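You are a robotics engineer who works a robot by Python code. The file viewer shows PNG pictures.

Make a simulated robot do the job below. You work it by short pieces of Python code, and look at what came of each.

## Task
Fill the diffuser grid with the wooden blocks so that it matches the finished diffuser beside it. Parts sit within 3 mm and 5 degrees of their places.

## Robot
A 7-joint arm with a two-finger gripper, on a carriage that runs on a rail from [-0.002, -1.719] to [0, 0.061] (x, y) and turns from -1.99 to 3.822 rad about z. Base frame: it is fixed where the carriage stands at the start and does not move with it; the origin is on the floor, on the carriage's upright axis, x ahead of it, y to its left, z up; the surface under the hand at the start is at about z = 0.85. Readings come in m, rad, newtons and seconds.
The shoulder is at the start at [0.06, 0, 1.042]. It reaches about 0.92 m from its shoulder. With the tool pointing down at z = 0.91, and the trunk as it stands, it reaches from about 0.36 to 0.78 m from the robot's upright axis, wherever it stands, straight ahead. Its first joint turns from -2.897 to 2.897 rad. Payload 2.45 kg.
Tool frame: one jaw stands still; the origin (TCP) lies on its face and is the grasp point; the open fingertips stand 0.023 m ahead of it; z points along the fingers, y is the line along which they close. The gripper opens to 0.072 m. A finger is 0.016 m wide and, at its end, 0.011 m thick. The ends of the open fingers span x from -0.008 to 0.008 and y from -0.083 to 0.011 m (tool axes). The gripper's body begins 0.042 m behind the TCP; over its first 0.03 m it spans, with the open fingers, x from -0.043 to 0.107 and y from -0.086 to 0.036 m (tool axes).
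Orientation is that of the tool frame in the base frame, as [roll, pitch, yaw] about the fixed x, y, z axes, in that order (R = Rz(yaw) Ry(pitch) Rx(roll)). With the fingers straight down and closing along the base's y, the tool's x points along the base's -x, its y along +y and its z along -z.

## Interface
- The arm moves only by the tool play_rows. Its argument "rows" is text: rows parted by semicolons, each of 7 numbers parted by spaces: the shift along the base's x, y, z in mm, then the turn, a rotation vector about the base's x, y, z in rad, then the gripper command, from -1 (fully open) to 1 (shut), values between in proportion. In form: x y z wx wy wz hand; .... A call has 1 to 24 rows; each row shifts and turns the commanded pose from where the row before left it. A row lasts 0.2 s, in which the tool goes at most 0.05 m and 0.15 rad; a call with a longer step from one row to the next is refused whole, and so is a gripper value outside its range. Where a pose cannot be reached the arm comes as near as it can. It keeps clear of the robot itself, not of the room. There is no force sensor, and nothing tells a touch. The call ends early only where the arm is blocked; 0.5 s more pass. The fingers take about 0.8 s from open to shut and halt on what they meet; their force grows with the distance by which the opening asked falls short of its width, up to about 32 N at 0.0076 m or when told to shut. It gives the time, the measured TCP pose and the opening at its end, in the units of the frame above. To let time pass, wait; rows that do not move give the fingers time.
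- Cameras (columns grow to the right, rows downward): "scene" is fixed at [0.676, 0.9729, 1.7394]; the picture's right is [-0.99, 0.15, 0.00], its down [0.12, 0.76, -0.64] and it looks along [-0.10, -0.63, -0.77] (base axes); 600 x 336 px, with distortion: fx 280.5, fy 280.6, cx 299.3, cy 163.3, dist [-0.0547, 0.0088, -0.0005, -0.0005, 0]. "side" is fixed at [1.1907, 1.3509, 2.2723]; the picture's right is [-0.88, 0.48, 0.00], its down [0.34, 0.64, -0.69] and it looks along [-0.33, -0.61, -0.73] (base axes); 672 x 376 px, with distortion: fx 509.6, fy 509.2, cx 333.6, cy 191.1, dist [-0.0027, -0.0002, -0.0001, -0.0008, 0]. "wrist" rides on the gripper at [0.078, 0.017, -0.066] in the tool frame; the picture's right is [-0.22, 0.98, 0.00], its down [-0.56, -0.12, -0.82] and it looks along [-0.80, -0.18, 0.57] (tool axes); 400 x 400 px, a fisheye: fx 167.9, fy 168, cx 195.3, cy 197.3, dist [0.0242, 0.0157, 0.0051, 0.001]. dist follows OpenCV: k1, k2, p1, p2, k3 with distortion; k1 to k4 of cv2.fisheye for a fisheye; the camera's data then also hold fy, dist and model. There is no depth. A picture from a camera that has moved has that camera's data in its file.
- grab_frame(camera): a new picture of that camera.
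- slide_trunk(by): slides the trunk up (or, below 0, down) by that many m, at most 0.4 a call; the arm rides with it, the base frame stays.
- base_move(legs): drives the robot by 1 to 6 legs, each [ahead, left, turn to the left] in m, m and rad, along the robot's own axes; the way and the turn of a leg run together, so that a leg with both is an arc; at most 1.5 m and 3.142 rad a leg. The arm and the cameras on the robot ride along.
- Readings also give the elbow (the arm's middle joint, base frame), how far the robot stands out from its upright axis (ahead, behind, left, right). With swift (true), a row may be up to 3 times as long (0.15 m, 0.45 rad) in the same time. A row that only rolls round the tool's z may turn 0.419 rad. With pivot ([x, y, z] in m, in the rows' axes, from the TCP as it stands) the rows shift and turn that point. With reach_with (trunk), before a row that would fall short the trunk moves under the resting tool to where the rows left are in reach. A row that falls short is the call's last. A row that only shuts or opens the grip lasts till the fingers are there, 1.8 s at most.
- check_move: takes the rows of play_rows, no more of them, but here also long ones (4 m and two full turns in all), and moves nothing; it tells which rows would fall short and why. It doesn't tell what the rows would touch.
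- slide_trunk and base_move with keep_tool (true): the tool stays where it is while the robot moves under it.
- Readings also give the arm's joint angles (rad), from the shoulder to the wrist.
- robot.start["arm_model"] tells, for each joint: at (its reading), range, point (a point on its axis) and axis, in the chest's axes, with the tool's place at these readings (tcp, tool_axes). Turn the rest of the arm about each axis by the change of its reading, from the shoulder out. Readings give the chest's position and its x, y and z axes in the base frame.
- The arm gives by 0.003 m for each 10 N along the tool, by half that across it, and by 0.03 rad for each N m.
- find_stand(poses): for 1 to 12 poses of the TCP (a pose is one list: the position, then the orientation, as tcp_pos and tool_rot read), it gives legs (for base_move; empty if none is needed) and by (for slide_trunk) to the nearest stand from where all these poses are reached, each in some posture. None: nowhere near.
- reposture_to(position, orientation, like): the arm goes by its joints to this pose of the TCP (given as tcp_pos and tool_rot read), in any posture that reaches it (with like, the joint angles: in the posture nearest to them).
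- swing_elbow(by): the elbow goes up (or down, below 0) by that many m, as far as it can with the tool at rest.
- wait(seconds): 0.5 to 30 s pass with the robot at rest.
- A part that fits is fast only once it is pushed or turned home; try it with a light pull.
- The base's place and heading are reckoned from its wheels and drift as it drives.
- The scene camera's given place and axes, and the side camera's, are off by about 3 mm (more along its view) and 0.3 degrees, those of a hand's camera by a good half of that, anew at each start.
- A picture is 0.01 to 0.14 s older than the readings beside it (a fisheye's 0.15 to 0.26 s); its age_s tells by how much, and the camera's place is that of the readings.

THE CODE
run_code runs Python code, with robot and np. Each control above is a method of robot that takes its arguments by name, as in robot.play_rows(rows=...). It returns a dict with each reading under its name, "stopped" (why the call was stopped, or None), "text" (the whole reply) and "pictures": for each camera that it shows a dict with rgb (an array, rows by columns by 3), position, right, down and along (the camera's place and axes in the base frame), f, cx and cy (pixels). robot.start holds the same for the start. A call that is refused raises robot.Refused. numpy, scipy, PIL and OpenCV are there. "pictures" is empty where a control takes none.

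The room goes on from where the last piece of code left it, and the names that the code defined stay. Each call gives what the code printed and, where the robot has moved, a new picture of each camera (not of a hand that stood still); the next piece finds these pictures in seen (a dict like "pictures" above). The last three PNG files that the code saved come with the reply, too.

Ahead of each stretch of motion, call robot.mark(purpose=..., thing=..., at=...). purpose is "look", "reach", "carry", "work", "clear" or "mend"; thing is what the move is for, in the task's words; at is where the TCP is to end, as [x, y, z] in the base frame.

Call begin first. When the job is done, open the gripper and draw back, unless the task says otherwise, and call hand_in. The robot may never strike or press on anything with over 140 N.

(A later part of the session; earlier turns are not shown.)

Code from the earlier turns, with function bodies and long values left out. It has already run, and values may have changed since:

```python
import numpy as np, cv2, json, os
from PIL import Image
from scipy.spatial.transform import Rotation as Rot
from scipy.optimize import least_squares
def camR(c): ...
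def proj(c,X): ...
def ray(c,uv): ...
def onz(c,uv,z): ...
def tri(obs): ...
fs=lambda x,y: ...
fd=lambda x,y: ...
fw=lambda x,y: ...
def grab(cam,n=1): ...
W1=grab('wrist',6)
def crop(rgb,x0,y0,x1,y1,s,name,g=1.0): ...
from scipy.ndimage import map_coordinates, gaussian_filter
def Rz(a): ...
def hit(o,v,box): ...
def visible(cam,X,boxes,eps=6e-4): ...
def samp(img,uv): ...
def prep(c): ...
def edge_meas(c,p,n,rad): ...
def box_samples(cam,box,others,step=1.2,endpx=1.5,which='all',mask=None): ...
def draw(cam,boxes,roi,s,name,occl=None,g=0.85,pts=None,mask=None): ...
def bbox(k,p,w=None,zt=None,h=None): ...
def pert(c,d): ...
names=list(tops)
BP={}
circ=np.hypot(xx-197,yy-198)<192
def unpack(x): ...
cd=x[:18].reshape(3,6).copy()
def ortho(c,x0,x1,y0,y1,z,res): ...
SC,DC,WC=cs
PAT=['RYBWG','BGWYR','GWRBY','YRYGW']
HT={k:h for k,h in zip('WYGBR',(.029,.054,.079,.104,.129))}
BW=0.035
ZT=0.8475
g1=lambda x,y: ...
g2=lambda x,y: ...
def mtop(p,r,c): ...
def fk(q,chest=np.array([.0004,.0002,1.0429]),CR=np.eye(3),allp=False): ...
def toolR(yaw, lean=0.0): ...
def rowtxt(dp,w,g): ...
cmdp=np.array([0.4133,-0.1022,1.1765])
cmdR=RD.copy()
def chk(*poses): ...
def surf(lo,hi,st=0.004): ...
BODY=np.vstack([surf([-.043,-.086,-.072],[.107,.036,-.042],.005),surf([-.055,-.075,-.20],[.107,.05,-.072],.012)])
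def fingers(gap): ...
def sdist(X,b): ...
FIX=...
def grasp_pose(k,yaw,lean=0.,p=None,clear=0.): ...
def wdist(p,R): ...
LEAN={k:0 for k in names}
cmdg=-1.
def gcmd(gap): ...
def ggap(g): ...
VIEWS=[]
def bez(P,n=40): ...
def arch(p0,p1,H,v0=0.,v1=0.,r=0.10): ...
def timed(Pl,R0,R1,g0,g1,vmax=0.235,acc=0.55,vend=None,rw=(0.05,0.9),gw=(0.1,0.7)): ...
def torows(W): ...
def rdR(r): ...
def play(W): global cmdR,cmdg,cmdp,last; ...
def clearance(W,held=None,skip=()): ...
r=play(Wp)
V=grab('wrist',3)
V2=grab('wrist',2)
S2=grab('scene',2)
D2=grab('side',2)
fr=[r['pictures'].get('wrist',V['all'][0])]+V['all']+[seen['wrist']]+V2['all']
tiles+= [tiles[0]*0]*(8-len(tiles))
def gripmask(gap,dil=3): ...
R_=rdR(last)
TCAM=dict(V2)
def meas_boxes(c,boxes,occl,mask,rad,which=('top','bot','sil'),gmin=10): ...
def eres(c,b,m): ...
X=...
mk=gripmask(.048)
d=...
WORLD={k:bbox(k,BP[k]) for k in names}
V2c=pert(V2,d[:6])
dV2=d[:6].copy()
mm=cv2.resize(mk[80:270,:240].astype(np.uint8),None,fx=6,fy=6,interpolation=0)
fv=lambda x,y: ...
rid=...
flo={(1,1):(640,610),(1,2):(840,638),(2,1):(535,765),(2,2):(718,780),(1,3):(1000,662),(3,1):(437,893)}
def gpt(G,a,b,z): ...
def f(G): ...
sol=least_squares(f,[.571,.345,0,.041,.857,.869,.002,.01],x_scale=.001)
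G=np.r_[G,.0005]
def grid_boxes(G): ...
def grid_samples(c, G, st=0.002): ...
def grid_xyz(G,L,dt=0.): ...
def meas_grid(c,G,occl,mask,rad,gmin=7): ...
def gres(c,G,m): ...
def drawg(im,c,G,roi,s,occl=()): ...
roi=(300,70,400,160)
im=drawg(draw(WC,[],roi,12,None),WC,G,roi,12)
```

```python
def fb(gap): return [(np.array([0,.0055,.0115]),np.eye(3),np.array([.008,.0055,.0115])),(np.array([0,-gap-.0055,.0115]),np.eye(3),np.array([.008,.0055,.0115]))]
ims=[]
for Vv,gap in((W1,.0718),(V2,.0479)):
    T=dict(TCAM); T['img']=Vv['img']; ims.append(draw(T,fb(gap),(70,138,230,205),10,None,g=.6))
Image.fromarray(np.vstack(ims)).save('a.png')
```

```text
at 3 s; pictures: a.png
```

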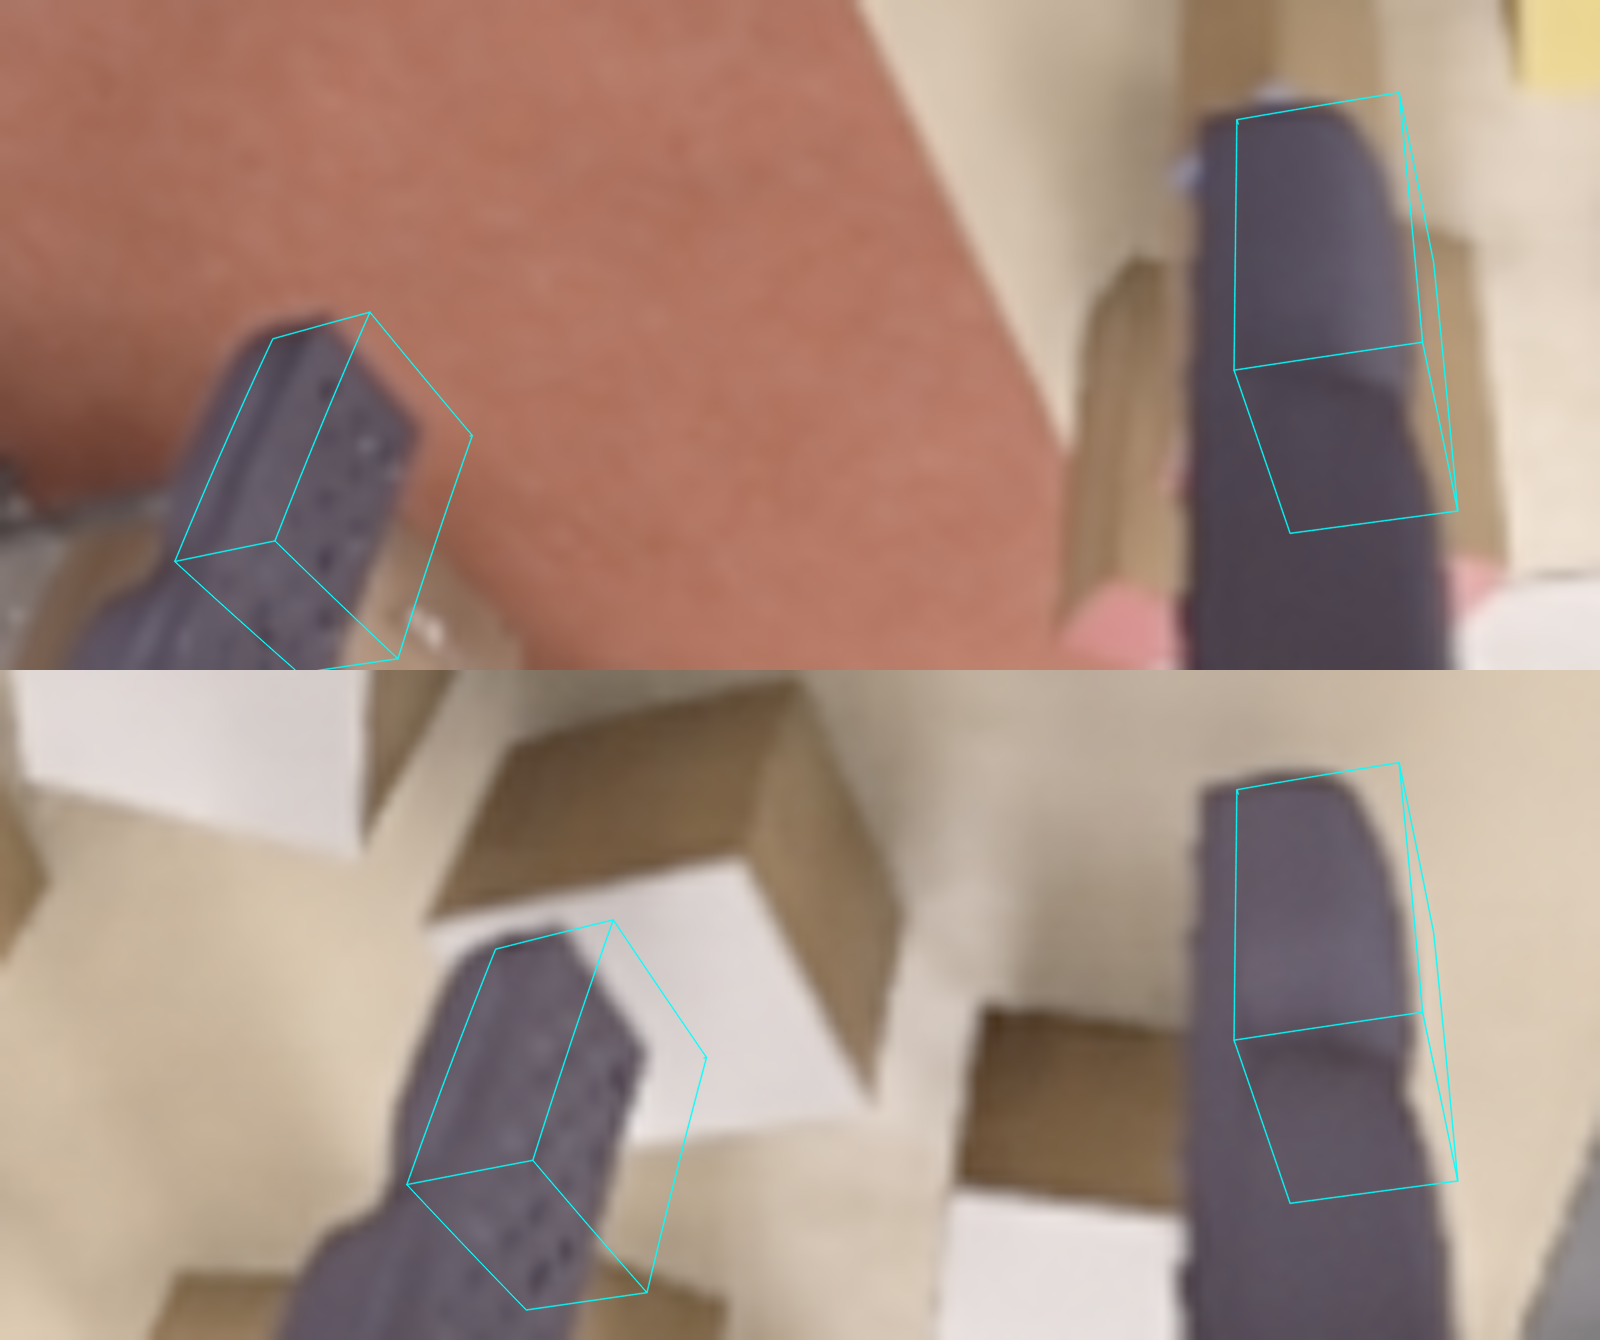

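```python
ff=lambda x,y:np.array([70+(x+.5)/10-.5,138+(y+.5)/10-.5])
def f(d):
    c=pert(TCAM,d[:6]); hw=d[6]; r=[]
    for X,uv in(((hw,0,.023),(1201,120)),((hw,-.0718,.023),(331,312)),((-hw,-.0718,.023),(419,430)),((hw,-.0479,.023),(566,252)),((-hw,-.0479,.023),(646,380))):
        r+=list((proj(c,X)[0]-ff(*uv))/.5)
    return np.r_[r,d[:3]/.002,d[3:6]/.002,(hw-.0075)/.001]
sol=least_squares(f,np.r_[np.zeros(6),.0075],x_scale=.001); print(sol.x.round(4),sol.fun.round(1))
TC=pert(TCAM,np.r_[sol.x[:3],0,0,0]); print(TC['position'])
def toolpose(c):
    # tool pose in the measured world from a located wrist picture
    R=camR(c).T@camR(TC); return c['position']-R@TC['position'],R
for c,rd,cp in((WC,robot.start,np.array([0.4133,-0.1022,1.1765])),(V2c,last,cmdp)):
    p,R=toolpose(c); print('seen-read',((p-rd['tcp_pos'])*1000).round(1),'seen-cmd',((p-cp)*1000).round(1),Rot.from_matrix(R@rdR(rd).T).as_rotvec().round(4))
DEPTH=.013
for m in(0,-1):
    p,R=grasp_pose('W2',BP['W2'][2]+m*np.pi/2,clear=.005); X=p+np.vstack([BODY,fingers(.048)])@R.T
    print({j:int(sdist(X,b)*1000) for j,b in WORLD.items() if sdist(X,b)<.03})
```

```text
[-0.0031  0.0021  0.0021 -0.0001  0.     -0.0008  0.0071] [-0.8 -0.2 -1.   1.   0.2 -0.5  0.4  0.3  1.7 -0.5 -1.6  1.   1.  -0.1
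  0.  -0.4 -0.4]
[ 0.07436363  0.01886585 -0.06394774]
seen-read [-2.1 -2.3  1.6] seen-cmd [-3.6 -2.3  0.8] [-0.0019  0.0015  0.0023]
seen-read [-2.2 -3.1  0.6] seen-cmd [-2.9 -2.9 -0.6] [-0.0005 -0.0013  0.002 ]
{'W1': 19, 'W2': 5, 'W3': 23}
{'W1': 4, 'W2': 4, 'W3': 11}
at 3 s; pictures: none, as the robot has not moved
```

```python
TC['position']=np.array([.0755,.019,-.0648]); TCAM['position']=TC['position'].copy()
DEP={'W':.013,'Y':.018,'G':.018,'B':.018,'R':.018}
def grasp_pose(k,yaw,lean=0.,p=None,clear=0.):
    p=BP[k] if p is None else p; R=toolR(yaw,lean)
    top=np.array([p[0],p[1],ZT+HT[k[0]]])
    pad=top-[0,0,DEP[k[0]]-0.009+0.003*np.sin(lean)]
    return pad-R[:,2]*0.014+R[:,1]*(BW/2+clear),R
GAP=.048; OFF=toolpose(V2c)[0]-cmdp   # seen minus commanded
DPRI=dV2.copy()
def look(n=3):
    V=grab('wrist',n); a=[gaussian_filter(f['rgb'].astype(float).mean(2),1.2) for f in V['all']]
    ch=int((np.abs(a[0]-a[-1])>14).sum())
    if ch>15: print('PICTURE CHANGING',ch)
    V['changing']=ch>15; V['cmd']=(cmdp.copy(),cmdR.copy()); V['gap']=last['finger_gap']; V['read']=(np.array(last['tcp_pos']),rdR(last)); del V['all']
    return prep(V)
def locate_pick(V,k,rads=(4,2.5,1.5,1.2),show='a.png'):
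    mk=gripmask(V['gap']); d=np.r_[DPRI,0,0,0]
    for rad in rads:
        c=pert(V,d[:6]); bxs=dict(WORLD); bxs[k]=bbox(k,BP[k]+d[6:])
        M=meas_boxes(c,bxs,{},mk,rad); mg=meas_grid(c,G,list(bxs.values()),mk,min(rad,1.5)) if USEGRID else None
        def f(d):
            c=pert(V,d[:6])
            return np.concatenate([eres(c,bbox(k,BP[k]+d[6:]) if j==k else WORLD[j],m)*(1 if j==k else .6) for j,m in M.items()]+([gres(c,G,mg)*.6] if mg else [])+[(d[:6]-DPRI)/np.array([.001]*3+[.002]*3)*2])
        sol=least_squares(f,d,x_scale=.001,loss='soft_l1'); d=sol.x
    c=pert(V,d[:6]); e=eres(c,bbox(k,BP[k]+d[6:]),M[k])*.35
    p,R=toolpose(c)
    print(k,'moved mm',(d[6:8]*1000).round(1),'deg',np.degrees(d[8]).round(1),'n',len(e),'rms %.2f'%np.sqrt(np.mean(e**2)),'cam',d[:6].round(4),'seen-cmd',((p-cmdp)*1000).round(1),Rot.from_matrix(R@cmdR.T).as_rotvec().round(4))
    bad={j:round(float(np.median(np.abs(eres(c,WORLD[j],m)/m[3]*.35))),2) for j,m in M.items() if j!=k and len(m[0])>25}
    print(' others',{j:v for j,v in bad.items() if v>.45})
    ok=np.sqrt(np.mean(e**2))<.4 and len(e)>80 and np.linalg.norm(d[6:8])<.004 and not V['changing']
    if ok: BP[k]=BP[k]+d[6:]; WORLD[k]=bbox(k,BP[k])
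    V['fit']=c; VIEWS.append(dict(V=V,c=c,world=dict(WORLD),held=None))
    if show:
        roi=(0,20,400,250); im=draw(c,list(WORLD.values()),roi,3,None); Image.fromarray(im).save(show)
    return ok,p,R
USEGRID=False
YAW={}
def hover_pick(k,yaw=None,H=None,v0=0.,up=.018):
    y=BP[k][2] if yaw is None else BP[k][2]+np.round((np.radians(yaw)-BP[k][2])/(np.pi/2))*np.pi/2
    YAW[k]=y-BP[k][2]
    pg,Rg=grasp_pose(k,y,np.radians(LEAN[k]),clear=.005); pg=pg-OFF; ph=pg+[0,0,DEP[k[0]]+up]
    H=max(cmdp[2],ph[2]) if H is None else H
    return timed(arch(cmdp,ph,H,v0,0.004),cmdR,Rg,cmdg,gcmd(GAP)),pg
Wp,pg=hover_pick('W2'); print(clearance(Wp))
robot.mark(purpose='reach',thing='white wooden block',at=pg.tolist())
play(Wp); V=look(); ok,ps,Rs=locate_pick(V,'W2'); print(ok)
```

```text
{}
t 4.0 n 3 stopped None tcp [0.5197, 0.1338, 0.918] err_mm [-1.2 -0.2 -1. ] rot_err [-0.003   0.0013  0.0021] gap 0.0479 chest z 1.0429
W2 moved mm [ 1.  -3.2] deg 1.5 n 16 rms 0.08 cam [-0.0023  0.0001 -0.0006  0.0005 -0.0021  0.0018] seen-cmd [-3.9 -1.9 -1. ] [-0.004  -0.0007  0.003 ]
 others {'R1': 0.53, 'G1': 0.71}
False
at 4 s; pictures: scene, wrist, side, a.png
```

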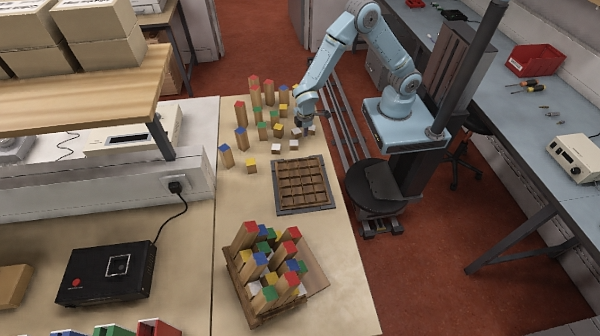

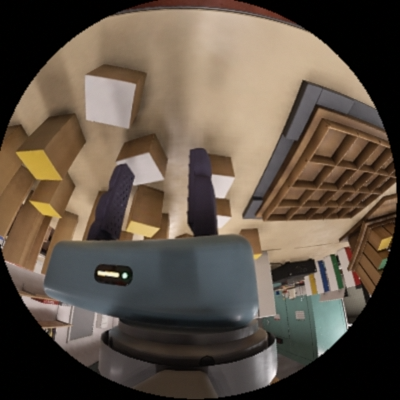

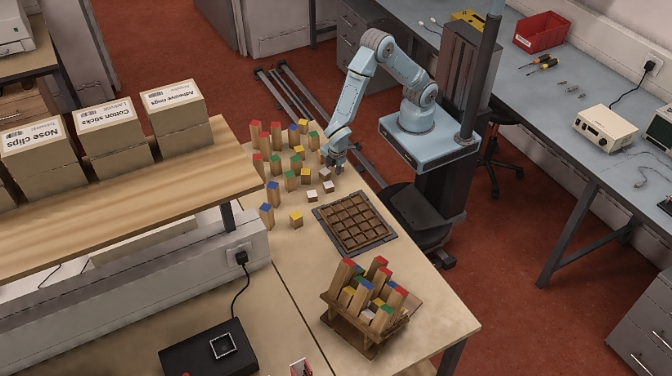

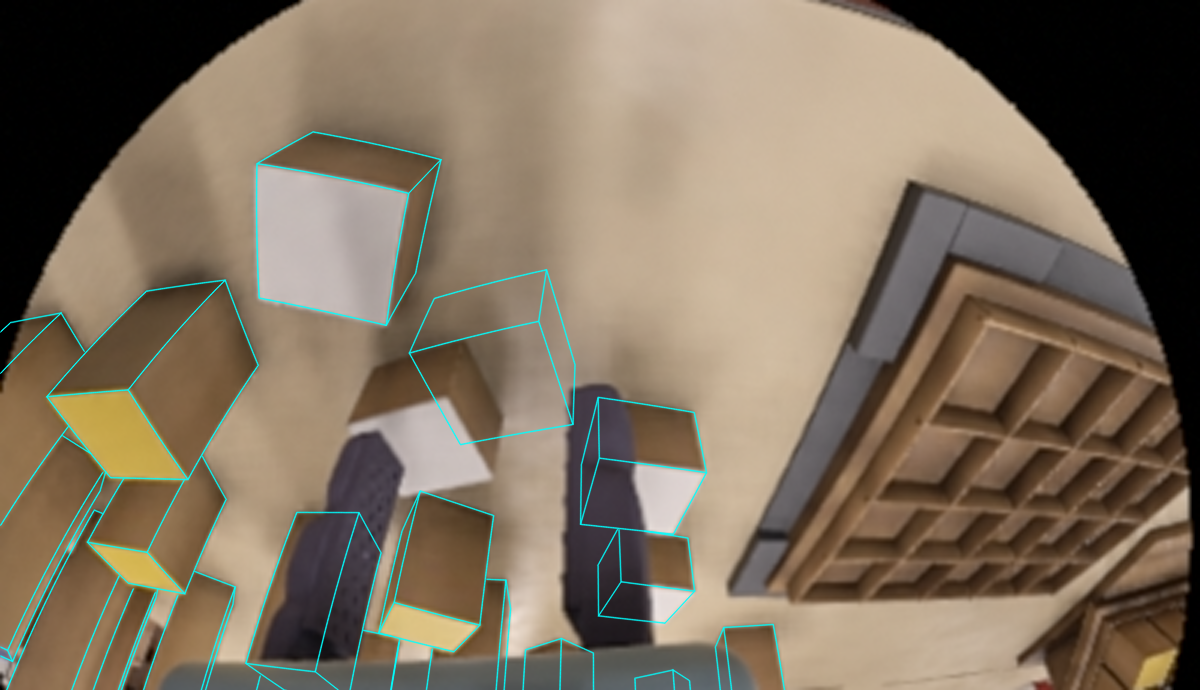

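```python
def find_block(V,k,c,span=.07):
    # coarse search by edge contrast around the last known place
    mk=gripmask(V['gap']); best=[]
    oth=[b for j,b in WORLD.items() if j!=k]
    lum=gaussian_filter(V['img'],(1.0,1.0,0))
    b0=bbox(k,BP[k]); 
    for dx in np.arange(-span,span,.004):
        for dy in np.arange(-span,span,.004):
            for da in(-.25,0,.25):
                b=bbox(k,BP[k]+[dx,dy,da])
                u=np.linspace(-.7,.7,4); g=np.array([[a,bb,1] for a in u for bb in u]+[[-1,a,z] for a in u for z in(-.6,0,.6)])
                p=np.clip(np.round(proj(c,b[0]+(g*b[2])@b[1].T)).astype(int),0,399); ok=mk[p[:,1],p[:,0]]
                col=lum[p[:,1],p[:,0]]; wh=(col[:,2]/col[:,0]>.9)&(col[:,0]>140); wd=(col[:,2]/col[:,0]<.62)&(col[:,0]<150)
                best.append(((np.r_[wh[:16],wd[16:]]*2-1)[ok].sum(),dx,dy,da))
    best.sort(reverse=True); return best[:5]
print(find_block(V,'W2',V['fit'],.05))
Va=grab('wrist',4)
tiles=[cv2.resize(f['rgb'][100:200,100:200],None,fx=3,fy=3,interpolation=cv2.INTER_CUBIC) for f in [V,seen['wrist']]+Va['all']]
Image.fromarray(np.hstack(tiles)).save('a.png')
print([np.abs(gaussian_filter(f['rgb'][100:200,100:200].mean(2)-V['img'][100:200,100:200].mean(2),1)).max().round(1) for f in Va['all']])
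print(open('now.json').read()[:600])
```

```text
[(np.int64(21), np.float64(0.02200000000000006), np.float64(-0.02599999999999998), 0), (np.int64(20), np.float64(0.026000000000000065), np.float64(-0.02599999999999998), 0), (np.int64(20), np.float64(0.026000000000000065), np.float64(-0.029999999999999985), 0), (np.int64(20), np.float64(0.02200000000000006), np.float64(-0.021999999999999978), -0.25), (np.int64(20), np.float64(-0.046), np.float64(-0.03799999999999999), -0.25)]
[np.float64(18.6), np.float64(7.9), np.float64(9.3), np.float64(21.0)]
{"scene": "pics/050_scene", "wrist": "pics/050_wrist", "side": "pics/050_side"}
at 4 s; pictures: a.png
```

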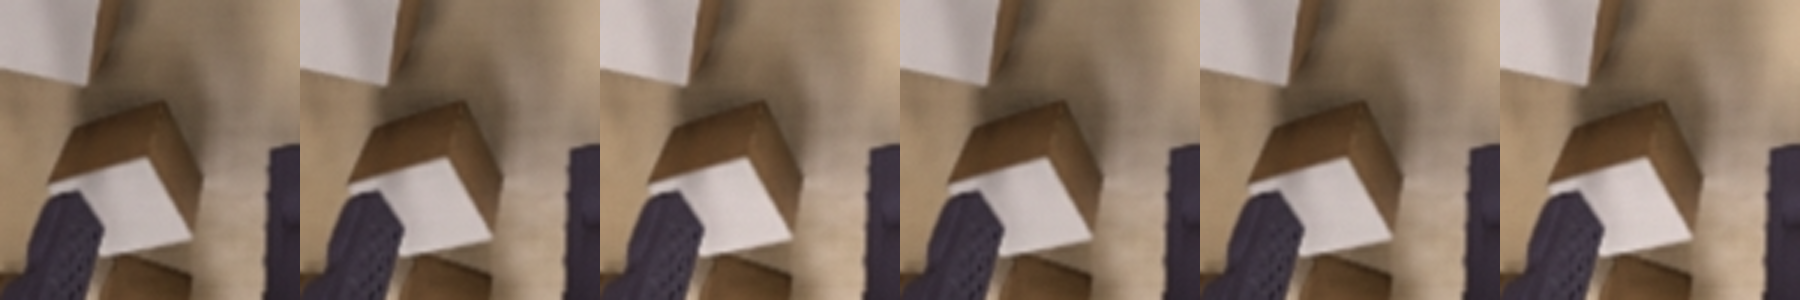

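```python
BP['W2']=BP['W2']+[.024,-.026,0]; WORLD['W2']=bbox('W2',BP['W2']); VIEWS.pop()
V=look(); ok,ps,Rs=locate_pick(V,'W2',rads=(5,4,3,2,1.5,1.2)); print(ok,BP['W2'])
for m in(0,-1):
    p,R=grasp_pose('W2',BP['W2'][2]+m*np.pi/2,clear=.005); X=p+np.vstack([BODY,fingers(.048)])@R.T
    print({j:int(sdist(X,b)*1000) for j,b in WORLD.items() if sdist(X,b)<.03})
S3=grab('scene',1); D3=grab('side',1)
Image.fromarray(np.hstack([draw(pert(S3,cd[0]),list(WORLD.values()),(260,90,340,170),9,None),draw(pert(D3,cd[1]),list(WORLD.values()),(290,130,370,210),9,None)])).save('b.png')
```

```text
W2 moved mm [0.5 0.4] deg 1.5 n 129 rms 0.24 cam [-0.0022  0.0001 -0.0007  0.0002 -0.002   0.0017] seen-cmd [-3.9 -1.9 -1.1] [-0.0044 -0.0005  0.003 ]
 others {'R1': 0.54, 'G1': 0.71}
True [0.54925847 0.08394167 0.27796711]
{'G3': 13, 'Y3': 26, 'Y4': 27, 'W2': 4, 'W3': 14}
{'G3': 28, 'Y3': 27, 'Y4': 18, 'W1': 8, 'W2': 4, 'W3': 28}
at 4 s; pictures: a.png, b.png
```

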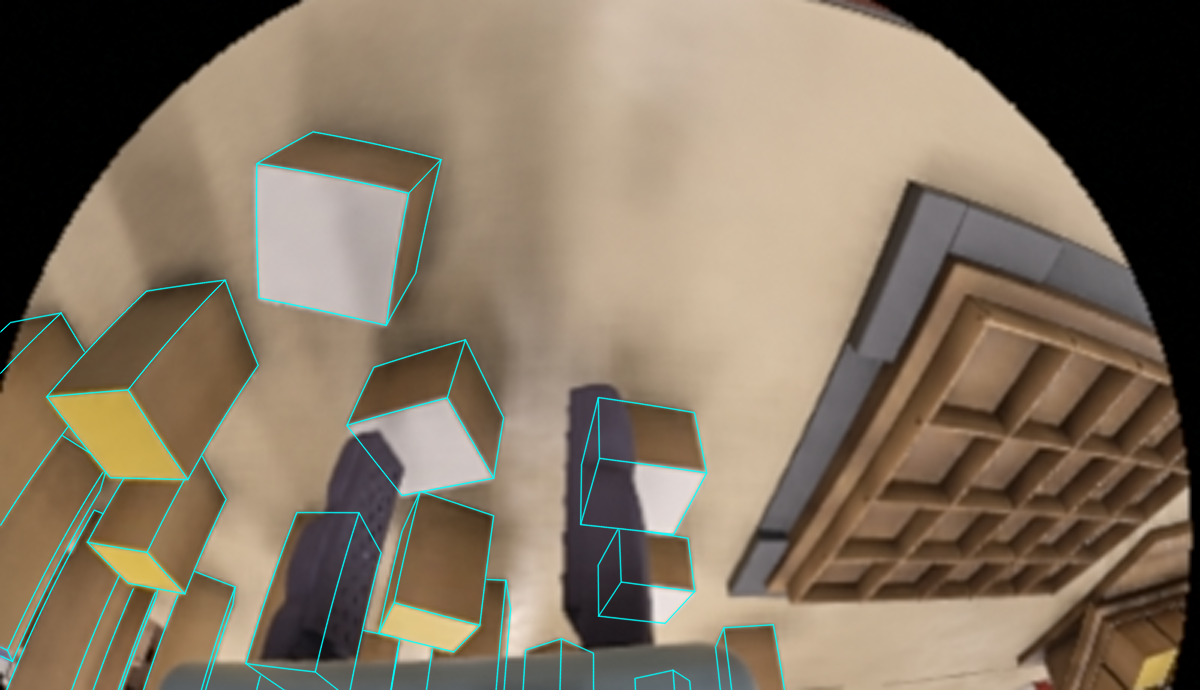

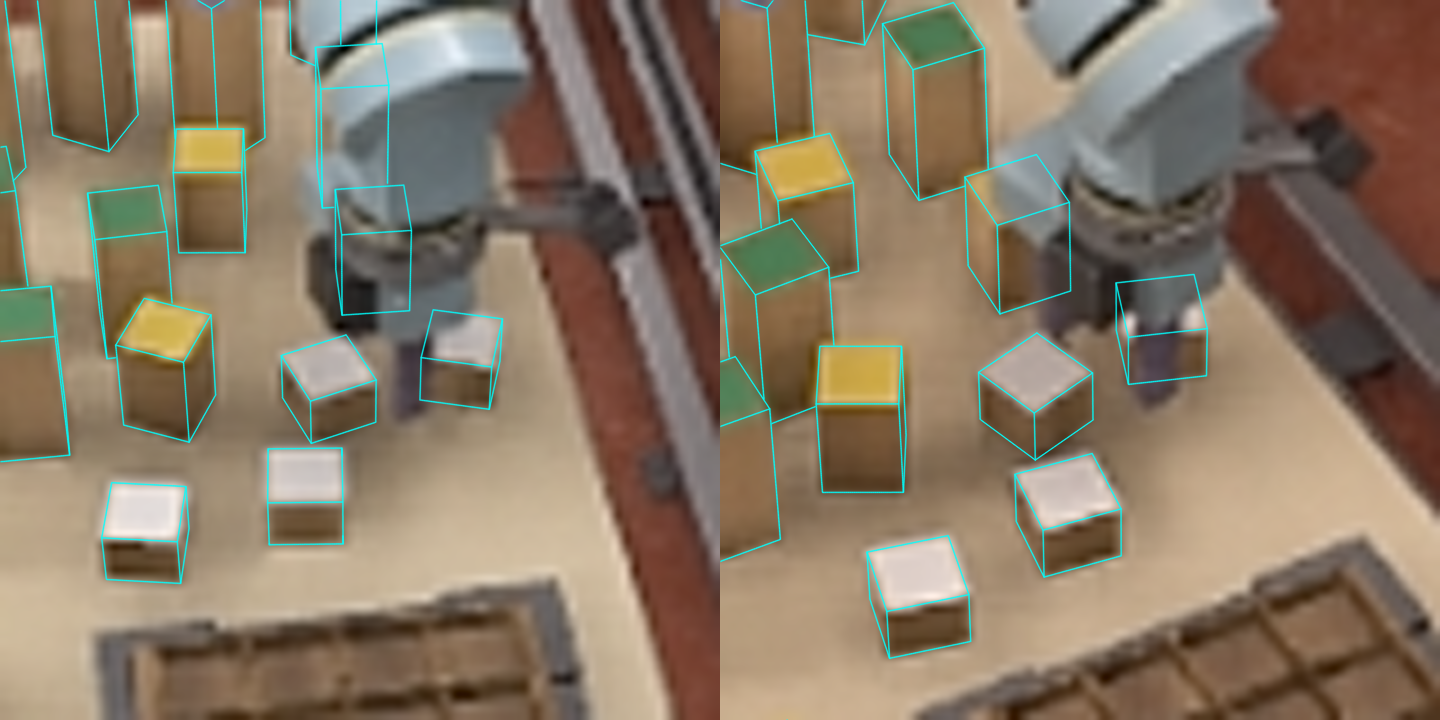

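```python
CN={'W':'white','Y':'yellow','G':'green','B':'blue','R':'red'}
GSHUT=gcmd(.026)
def grasp(k,ps,Rs):
    pg,Rg=grasp_pose(k,BP[k][2]+YAW[k],np.radians(LEAN[k]),clear=.0035)
    pc=cmdp+(pg-ps); Rc=Rg@Rs.T@cmdR
    mid=np.r_[pc[:2],pc[2]+.6*(cmdp[2]-pc[2])]
    Wp=timed(np.vstack([bez([cmdp,np.r_[pc[:2],cmdp[2]*.5+mid[2]*.5],mid]),pc]),cmdR,Rc,cmdg,cmdg,vmax=.10,rw=(0,.5))
    pe=pc-Rg[:,1]*.0043
    Wp+=[(pe,Rc,gcmd(.039)),(pe,Rc,GSHUT)]
    robot.mark(purpose='reach',thing=CN[k[0]]+' wooden block',at=pe.tolist())
    r=play(Wp)
    assert .029<r['finger_gap']<.037,'grip'
    # block in the tool frame, as expected
    b=WORLD.pop(k); pt=pg-Rg[:,1]*.0043; global HELD
    c=Rg.T@(b[0]-pt); c[1]=-BW/2+.0012
    HELD=dict(k=k,c=c,R=Rg.T@Rz(BP[k][2]+YAW[k]),h=b[2].copy())
OFF=ps-cmdp; DPRI=np.array([-.0015,.0002,-.0012,0,-.0015,.002])
Wp,pg=hover_pick('W2'); print(clearance(Wp))
robot.mark(purpose='reach',thing='white wooden block',at=pg.tolist())
play(Wp); V=look(); ok,ps,Rs=locate_pick(V,'W2'); print(ok)
if ok:
    grasp('W2',ps,Rs); V=look(); T=dict(TC); T['img']=V['img']
    draw(T,[(HELD['c'],HELD['R'],HELD['h'])],(100,110,240,240),8,'b.png',g=.7)
```

```text
{('fing', 'W2'): np.float64(19.5)}
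t 5.1 n 3 stopped None tcp [0.5468, 0.1055, 0.9175] err_mm [-0.1 -2.  -1.1] rot_err [-0.0025 -0.0007  0.0006] gap 0.0479 chest z 1.0429
W2 moved mm [-0.   0.1] deg 0.0 n 142 rms 0.27 cam [-0.0011  0.0001 -0.0018  0.0007 -0.0017  0.0013] seen-cmd [-3.2 -3.2 -1.9] [-0.0035 -0.0007  0.0006]
 others {'R1': 0.53}
True
t 6.6 n 5 stopped None tcp [0.5462, 0.1039, 0.8877] err_mm [-1.7  0.6 -0.7] rot_err [-0.003  -0.0005  0.0031] gap 0.0345 chest z 1.0429
at 7 s; pictures: scene, wrist, side, a.png, b.png
```

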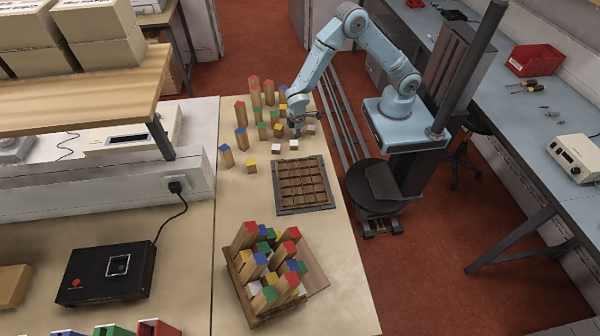

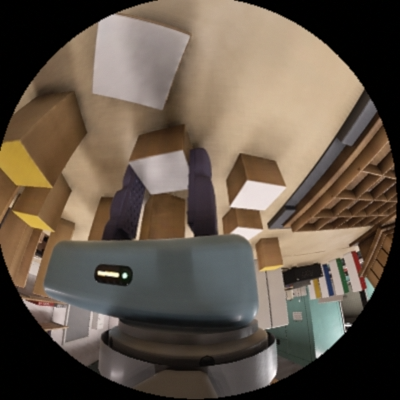

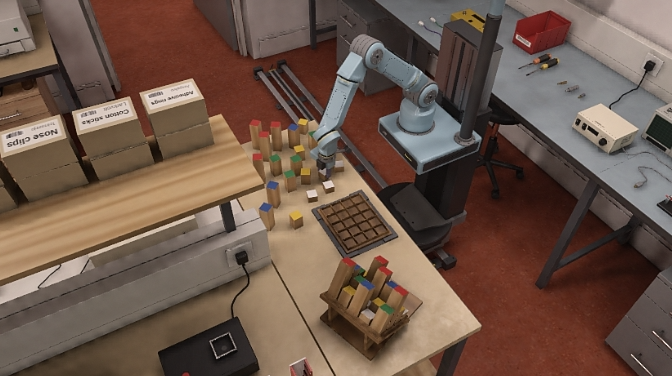

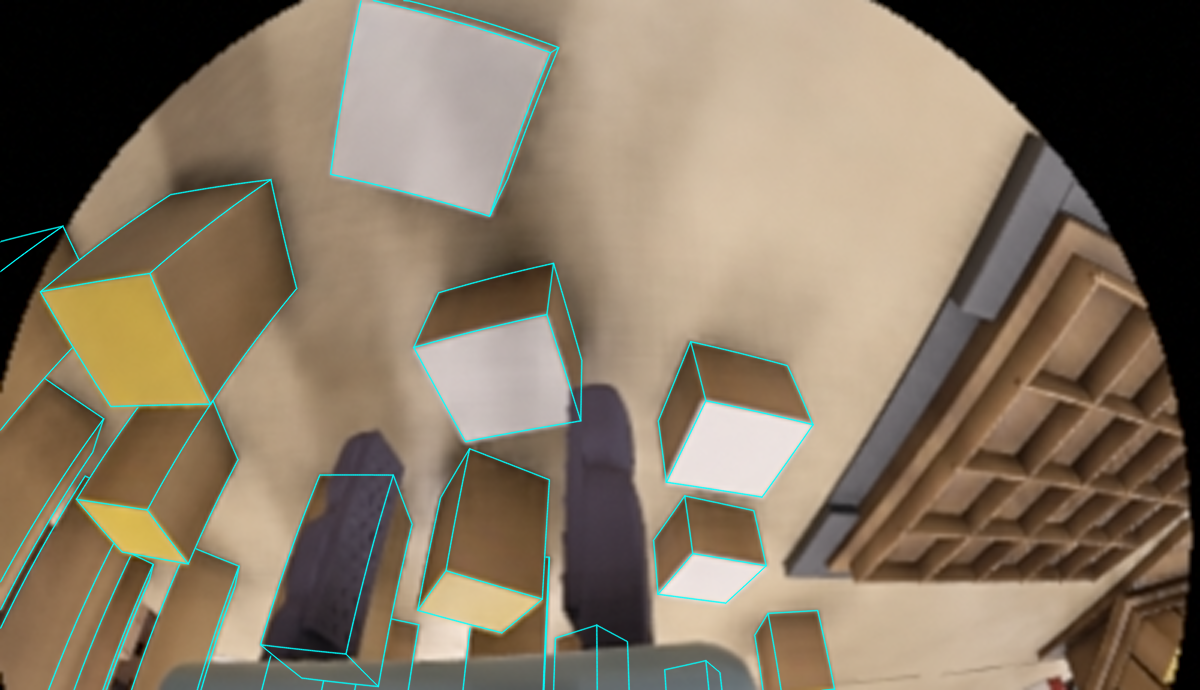

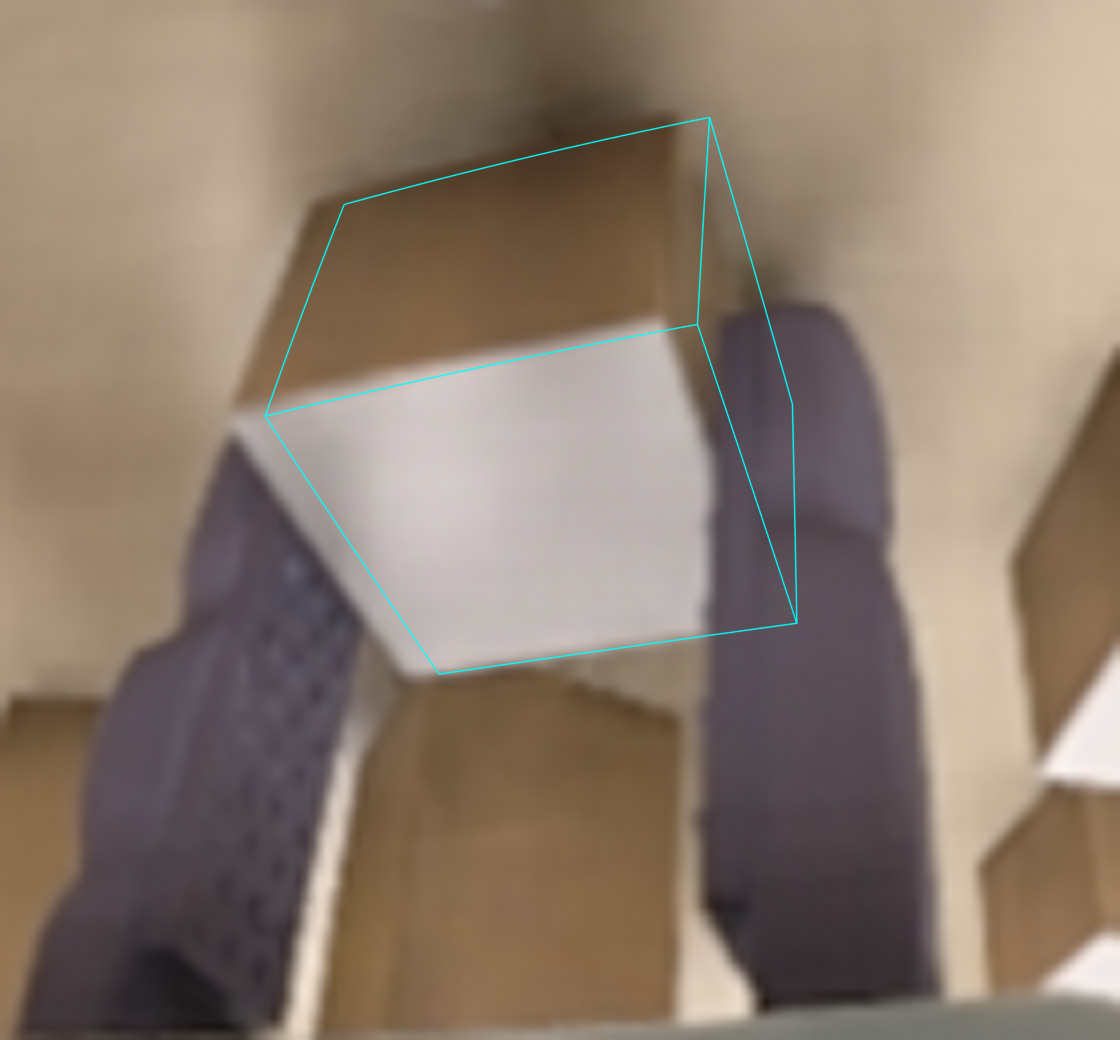

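```python
def heldbox(H,d=np.zeros(6)): return (H['c']+d[:3],Rot.from_rotvec(d[3:]).as_matrix()@H['R'],H['h'])
def fit_held(V,H,rads=(5,3,2,1.3),sig=(.003,.003,.003,.01,.02,.01),quiet=False):
    T=dict(TC); T['spl']=V['spl']; T['img']=V['img']
    m=np.ones((400,400),np.uint8); cv2.fillPoly(m,[np.array([[186,146],[209,144],[222,205],[222,399],[184,399]])],0); m[232:]=0; m=m>0
    d=np.zeros(6)
    for rad in rads:
        M=meas_boxes(T,{0:heldbox(H,d)},{},m,rad,which=('top','bot','sil'),gmin=9)[0]
        sol=least_squares(lambda d:np.r_[eres(T,heldbox(H,d),M),d/np.array(sig)*2],d,x_scale=.001,loss='soft_l1'); d=sol.x
    e=eres(T,heldbox(H,d),M)*.35
    if not quiet: print('held shift mm',(d[:3]*1000).round(1),'rot',d[3:].round(4),'n',len(e),'rms %.2f'%np.sqrt(np.mean(e**2)))
    b=heldbox(H,d); return dict(H,c=b[0],R=b[1]),M
for w in(.035,.0355,.036):
    H=dict(HELD,h=np.array([w/2,w/2,.0145])); H2,_=fit_held(V,H); print(w,H2['c'].round(4))
BW=.0355
HELD,_=fit_held(V,dict(HELD,h=np.array([BW/2,BW/2,.0145])))
WORLD={k:bbox(k,BP[k]) for k in WORLD}
def cellxy(cell):
    r='ABCD'.index(cell[0]); c=int(cell[1]); return gpt(G,(1.5-r)*G[3],(c-2)*G[3],0)[:2]
def place_pose(cell,lift=0.,H=None,yaw=0.):
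    H=H or HELD; Rb=Rz(G[2]+yaw); R=Rb@H['R'].T
    return np.r_[cellxy(cell),G[4]+H['h'][2]+lift]-R@H['c'],R
def heldpts(H): return surf(-H['h'],H['h'])@H['R'].T+H['c']
def setgrid(): FIX['grid']=(np.r_[G[:2],(G[5]+ZT)/2],Rz(G[2]),np.array([.09,.11,(G[5]-ZT)/2]))
setgrid()
def plan_carry(cell,bottom,lift=.020,v0=.015,v1=.006,yaw=0.,r=.10):
    assert PAT['ABCD'.index(cell[0])][int(cell[1])]==HELD['k'][0]
    p,R=place_pose(cell,lift,yaw=yaw); p=p-OFF
    H=p[2]+max(0,bottom-(G[4]+lift))
    return timed(arch(cmdp,p,H,v0,v1,r),cmdR,R,cmdg,cmdg),place_pose(cell,yaw=yaw)[0]-OFF
OFF=np.array([-.003,-.002,-.0015])
Wp,pe=plan_carry('B2',.905,v0=.025,r=.05); print(len(Wp),clearance(Wp,heldpts(HELD)))
cl=clearance(Wp,heldpts(HELD))
assert min(v for k,v in cl.items())>5
robot.mark(purpose='carry',thing='white wooden block',at=pe.tolist())
play(Wp); V=look(4)
c=pert(V,DPRI); roi=(0,0,400,250); im=drawg(draw(c,[],roi,4,None),c,G,roi,4); Image.fromarray(im).save('a.png'); crop(V['img'],40,20,260,240,6,'b.png',.7)
```

```text
held shift mm [ 2.1 -2.  -1.6] rot [ 0.0007 -0.0034  0.001 ] n 158 rms 0.14
0.035 [ 0.0021 -0.0183  0.0229]
held shift mm [ 1.2 -2.4 -0.7] rot [-0.0005 -0.0019  0.0006] n 160 rms 0.14
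0.0355 [ 0.0012 -0.0187  0.0238]
held shift mm [ 0.4 -2.8  0.2] rot [-0.0026 -0.0003  0.0002] n 160 rms 0.15
0.036 [ 0.0004 -0.0191  0.0247]
held shift mm [ 1.2 -2.4 -0.7] rot [-0.0005 -0.0019  0.0006] n 160 rms 0.14
9 {('held', 'grid'): np.float64(9.2), ('body', 'G3'): np.float64(10.8)}
t 8.9 n 9 stopped None tcp [0.593, 0.3693, 0.9202] err_mm [-1.9  0.6 -1. ] rot_err [-0.0031  0.0011  0.0038] gap 0.0345 chest z 1.0429
PICTURE CHANGING 2238
at 9 s; pictures: scene, wrist, side, a.png, b.png
```

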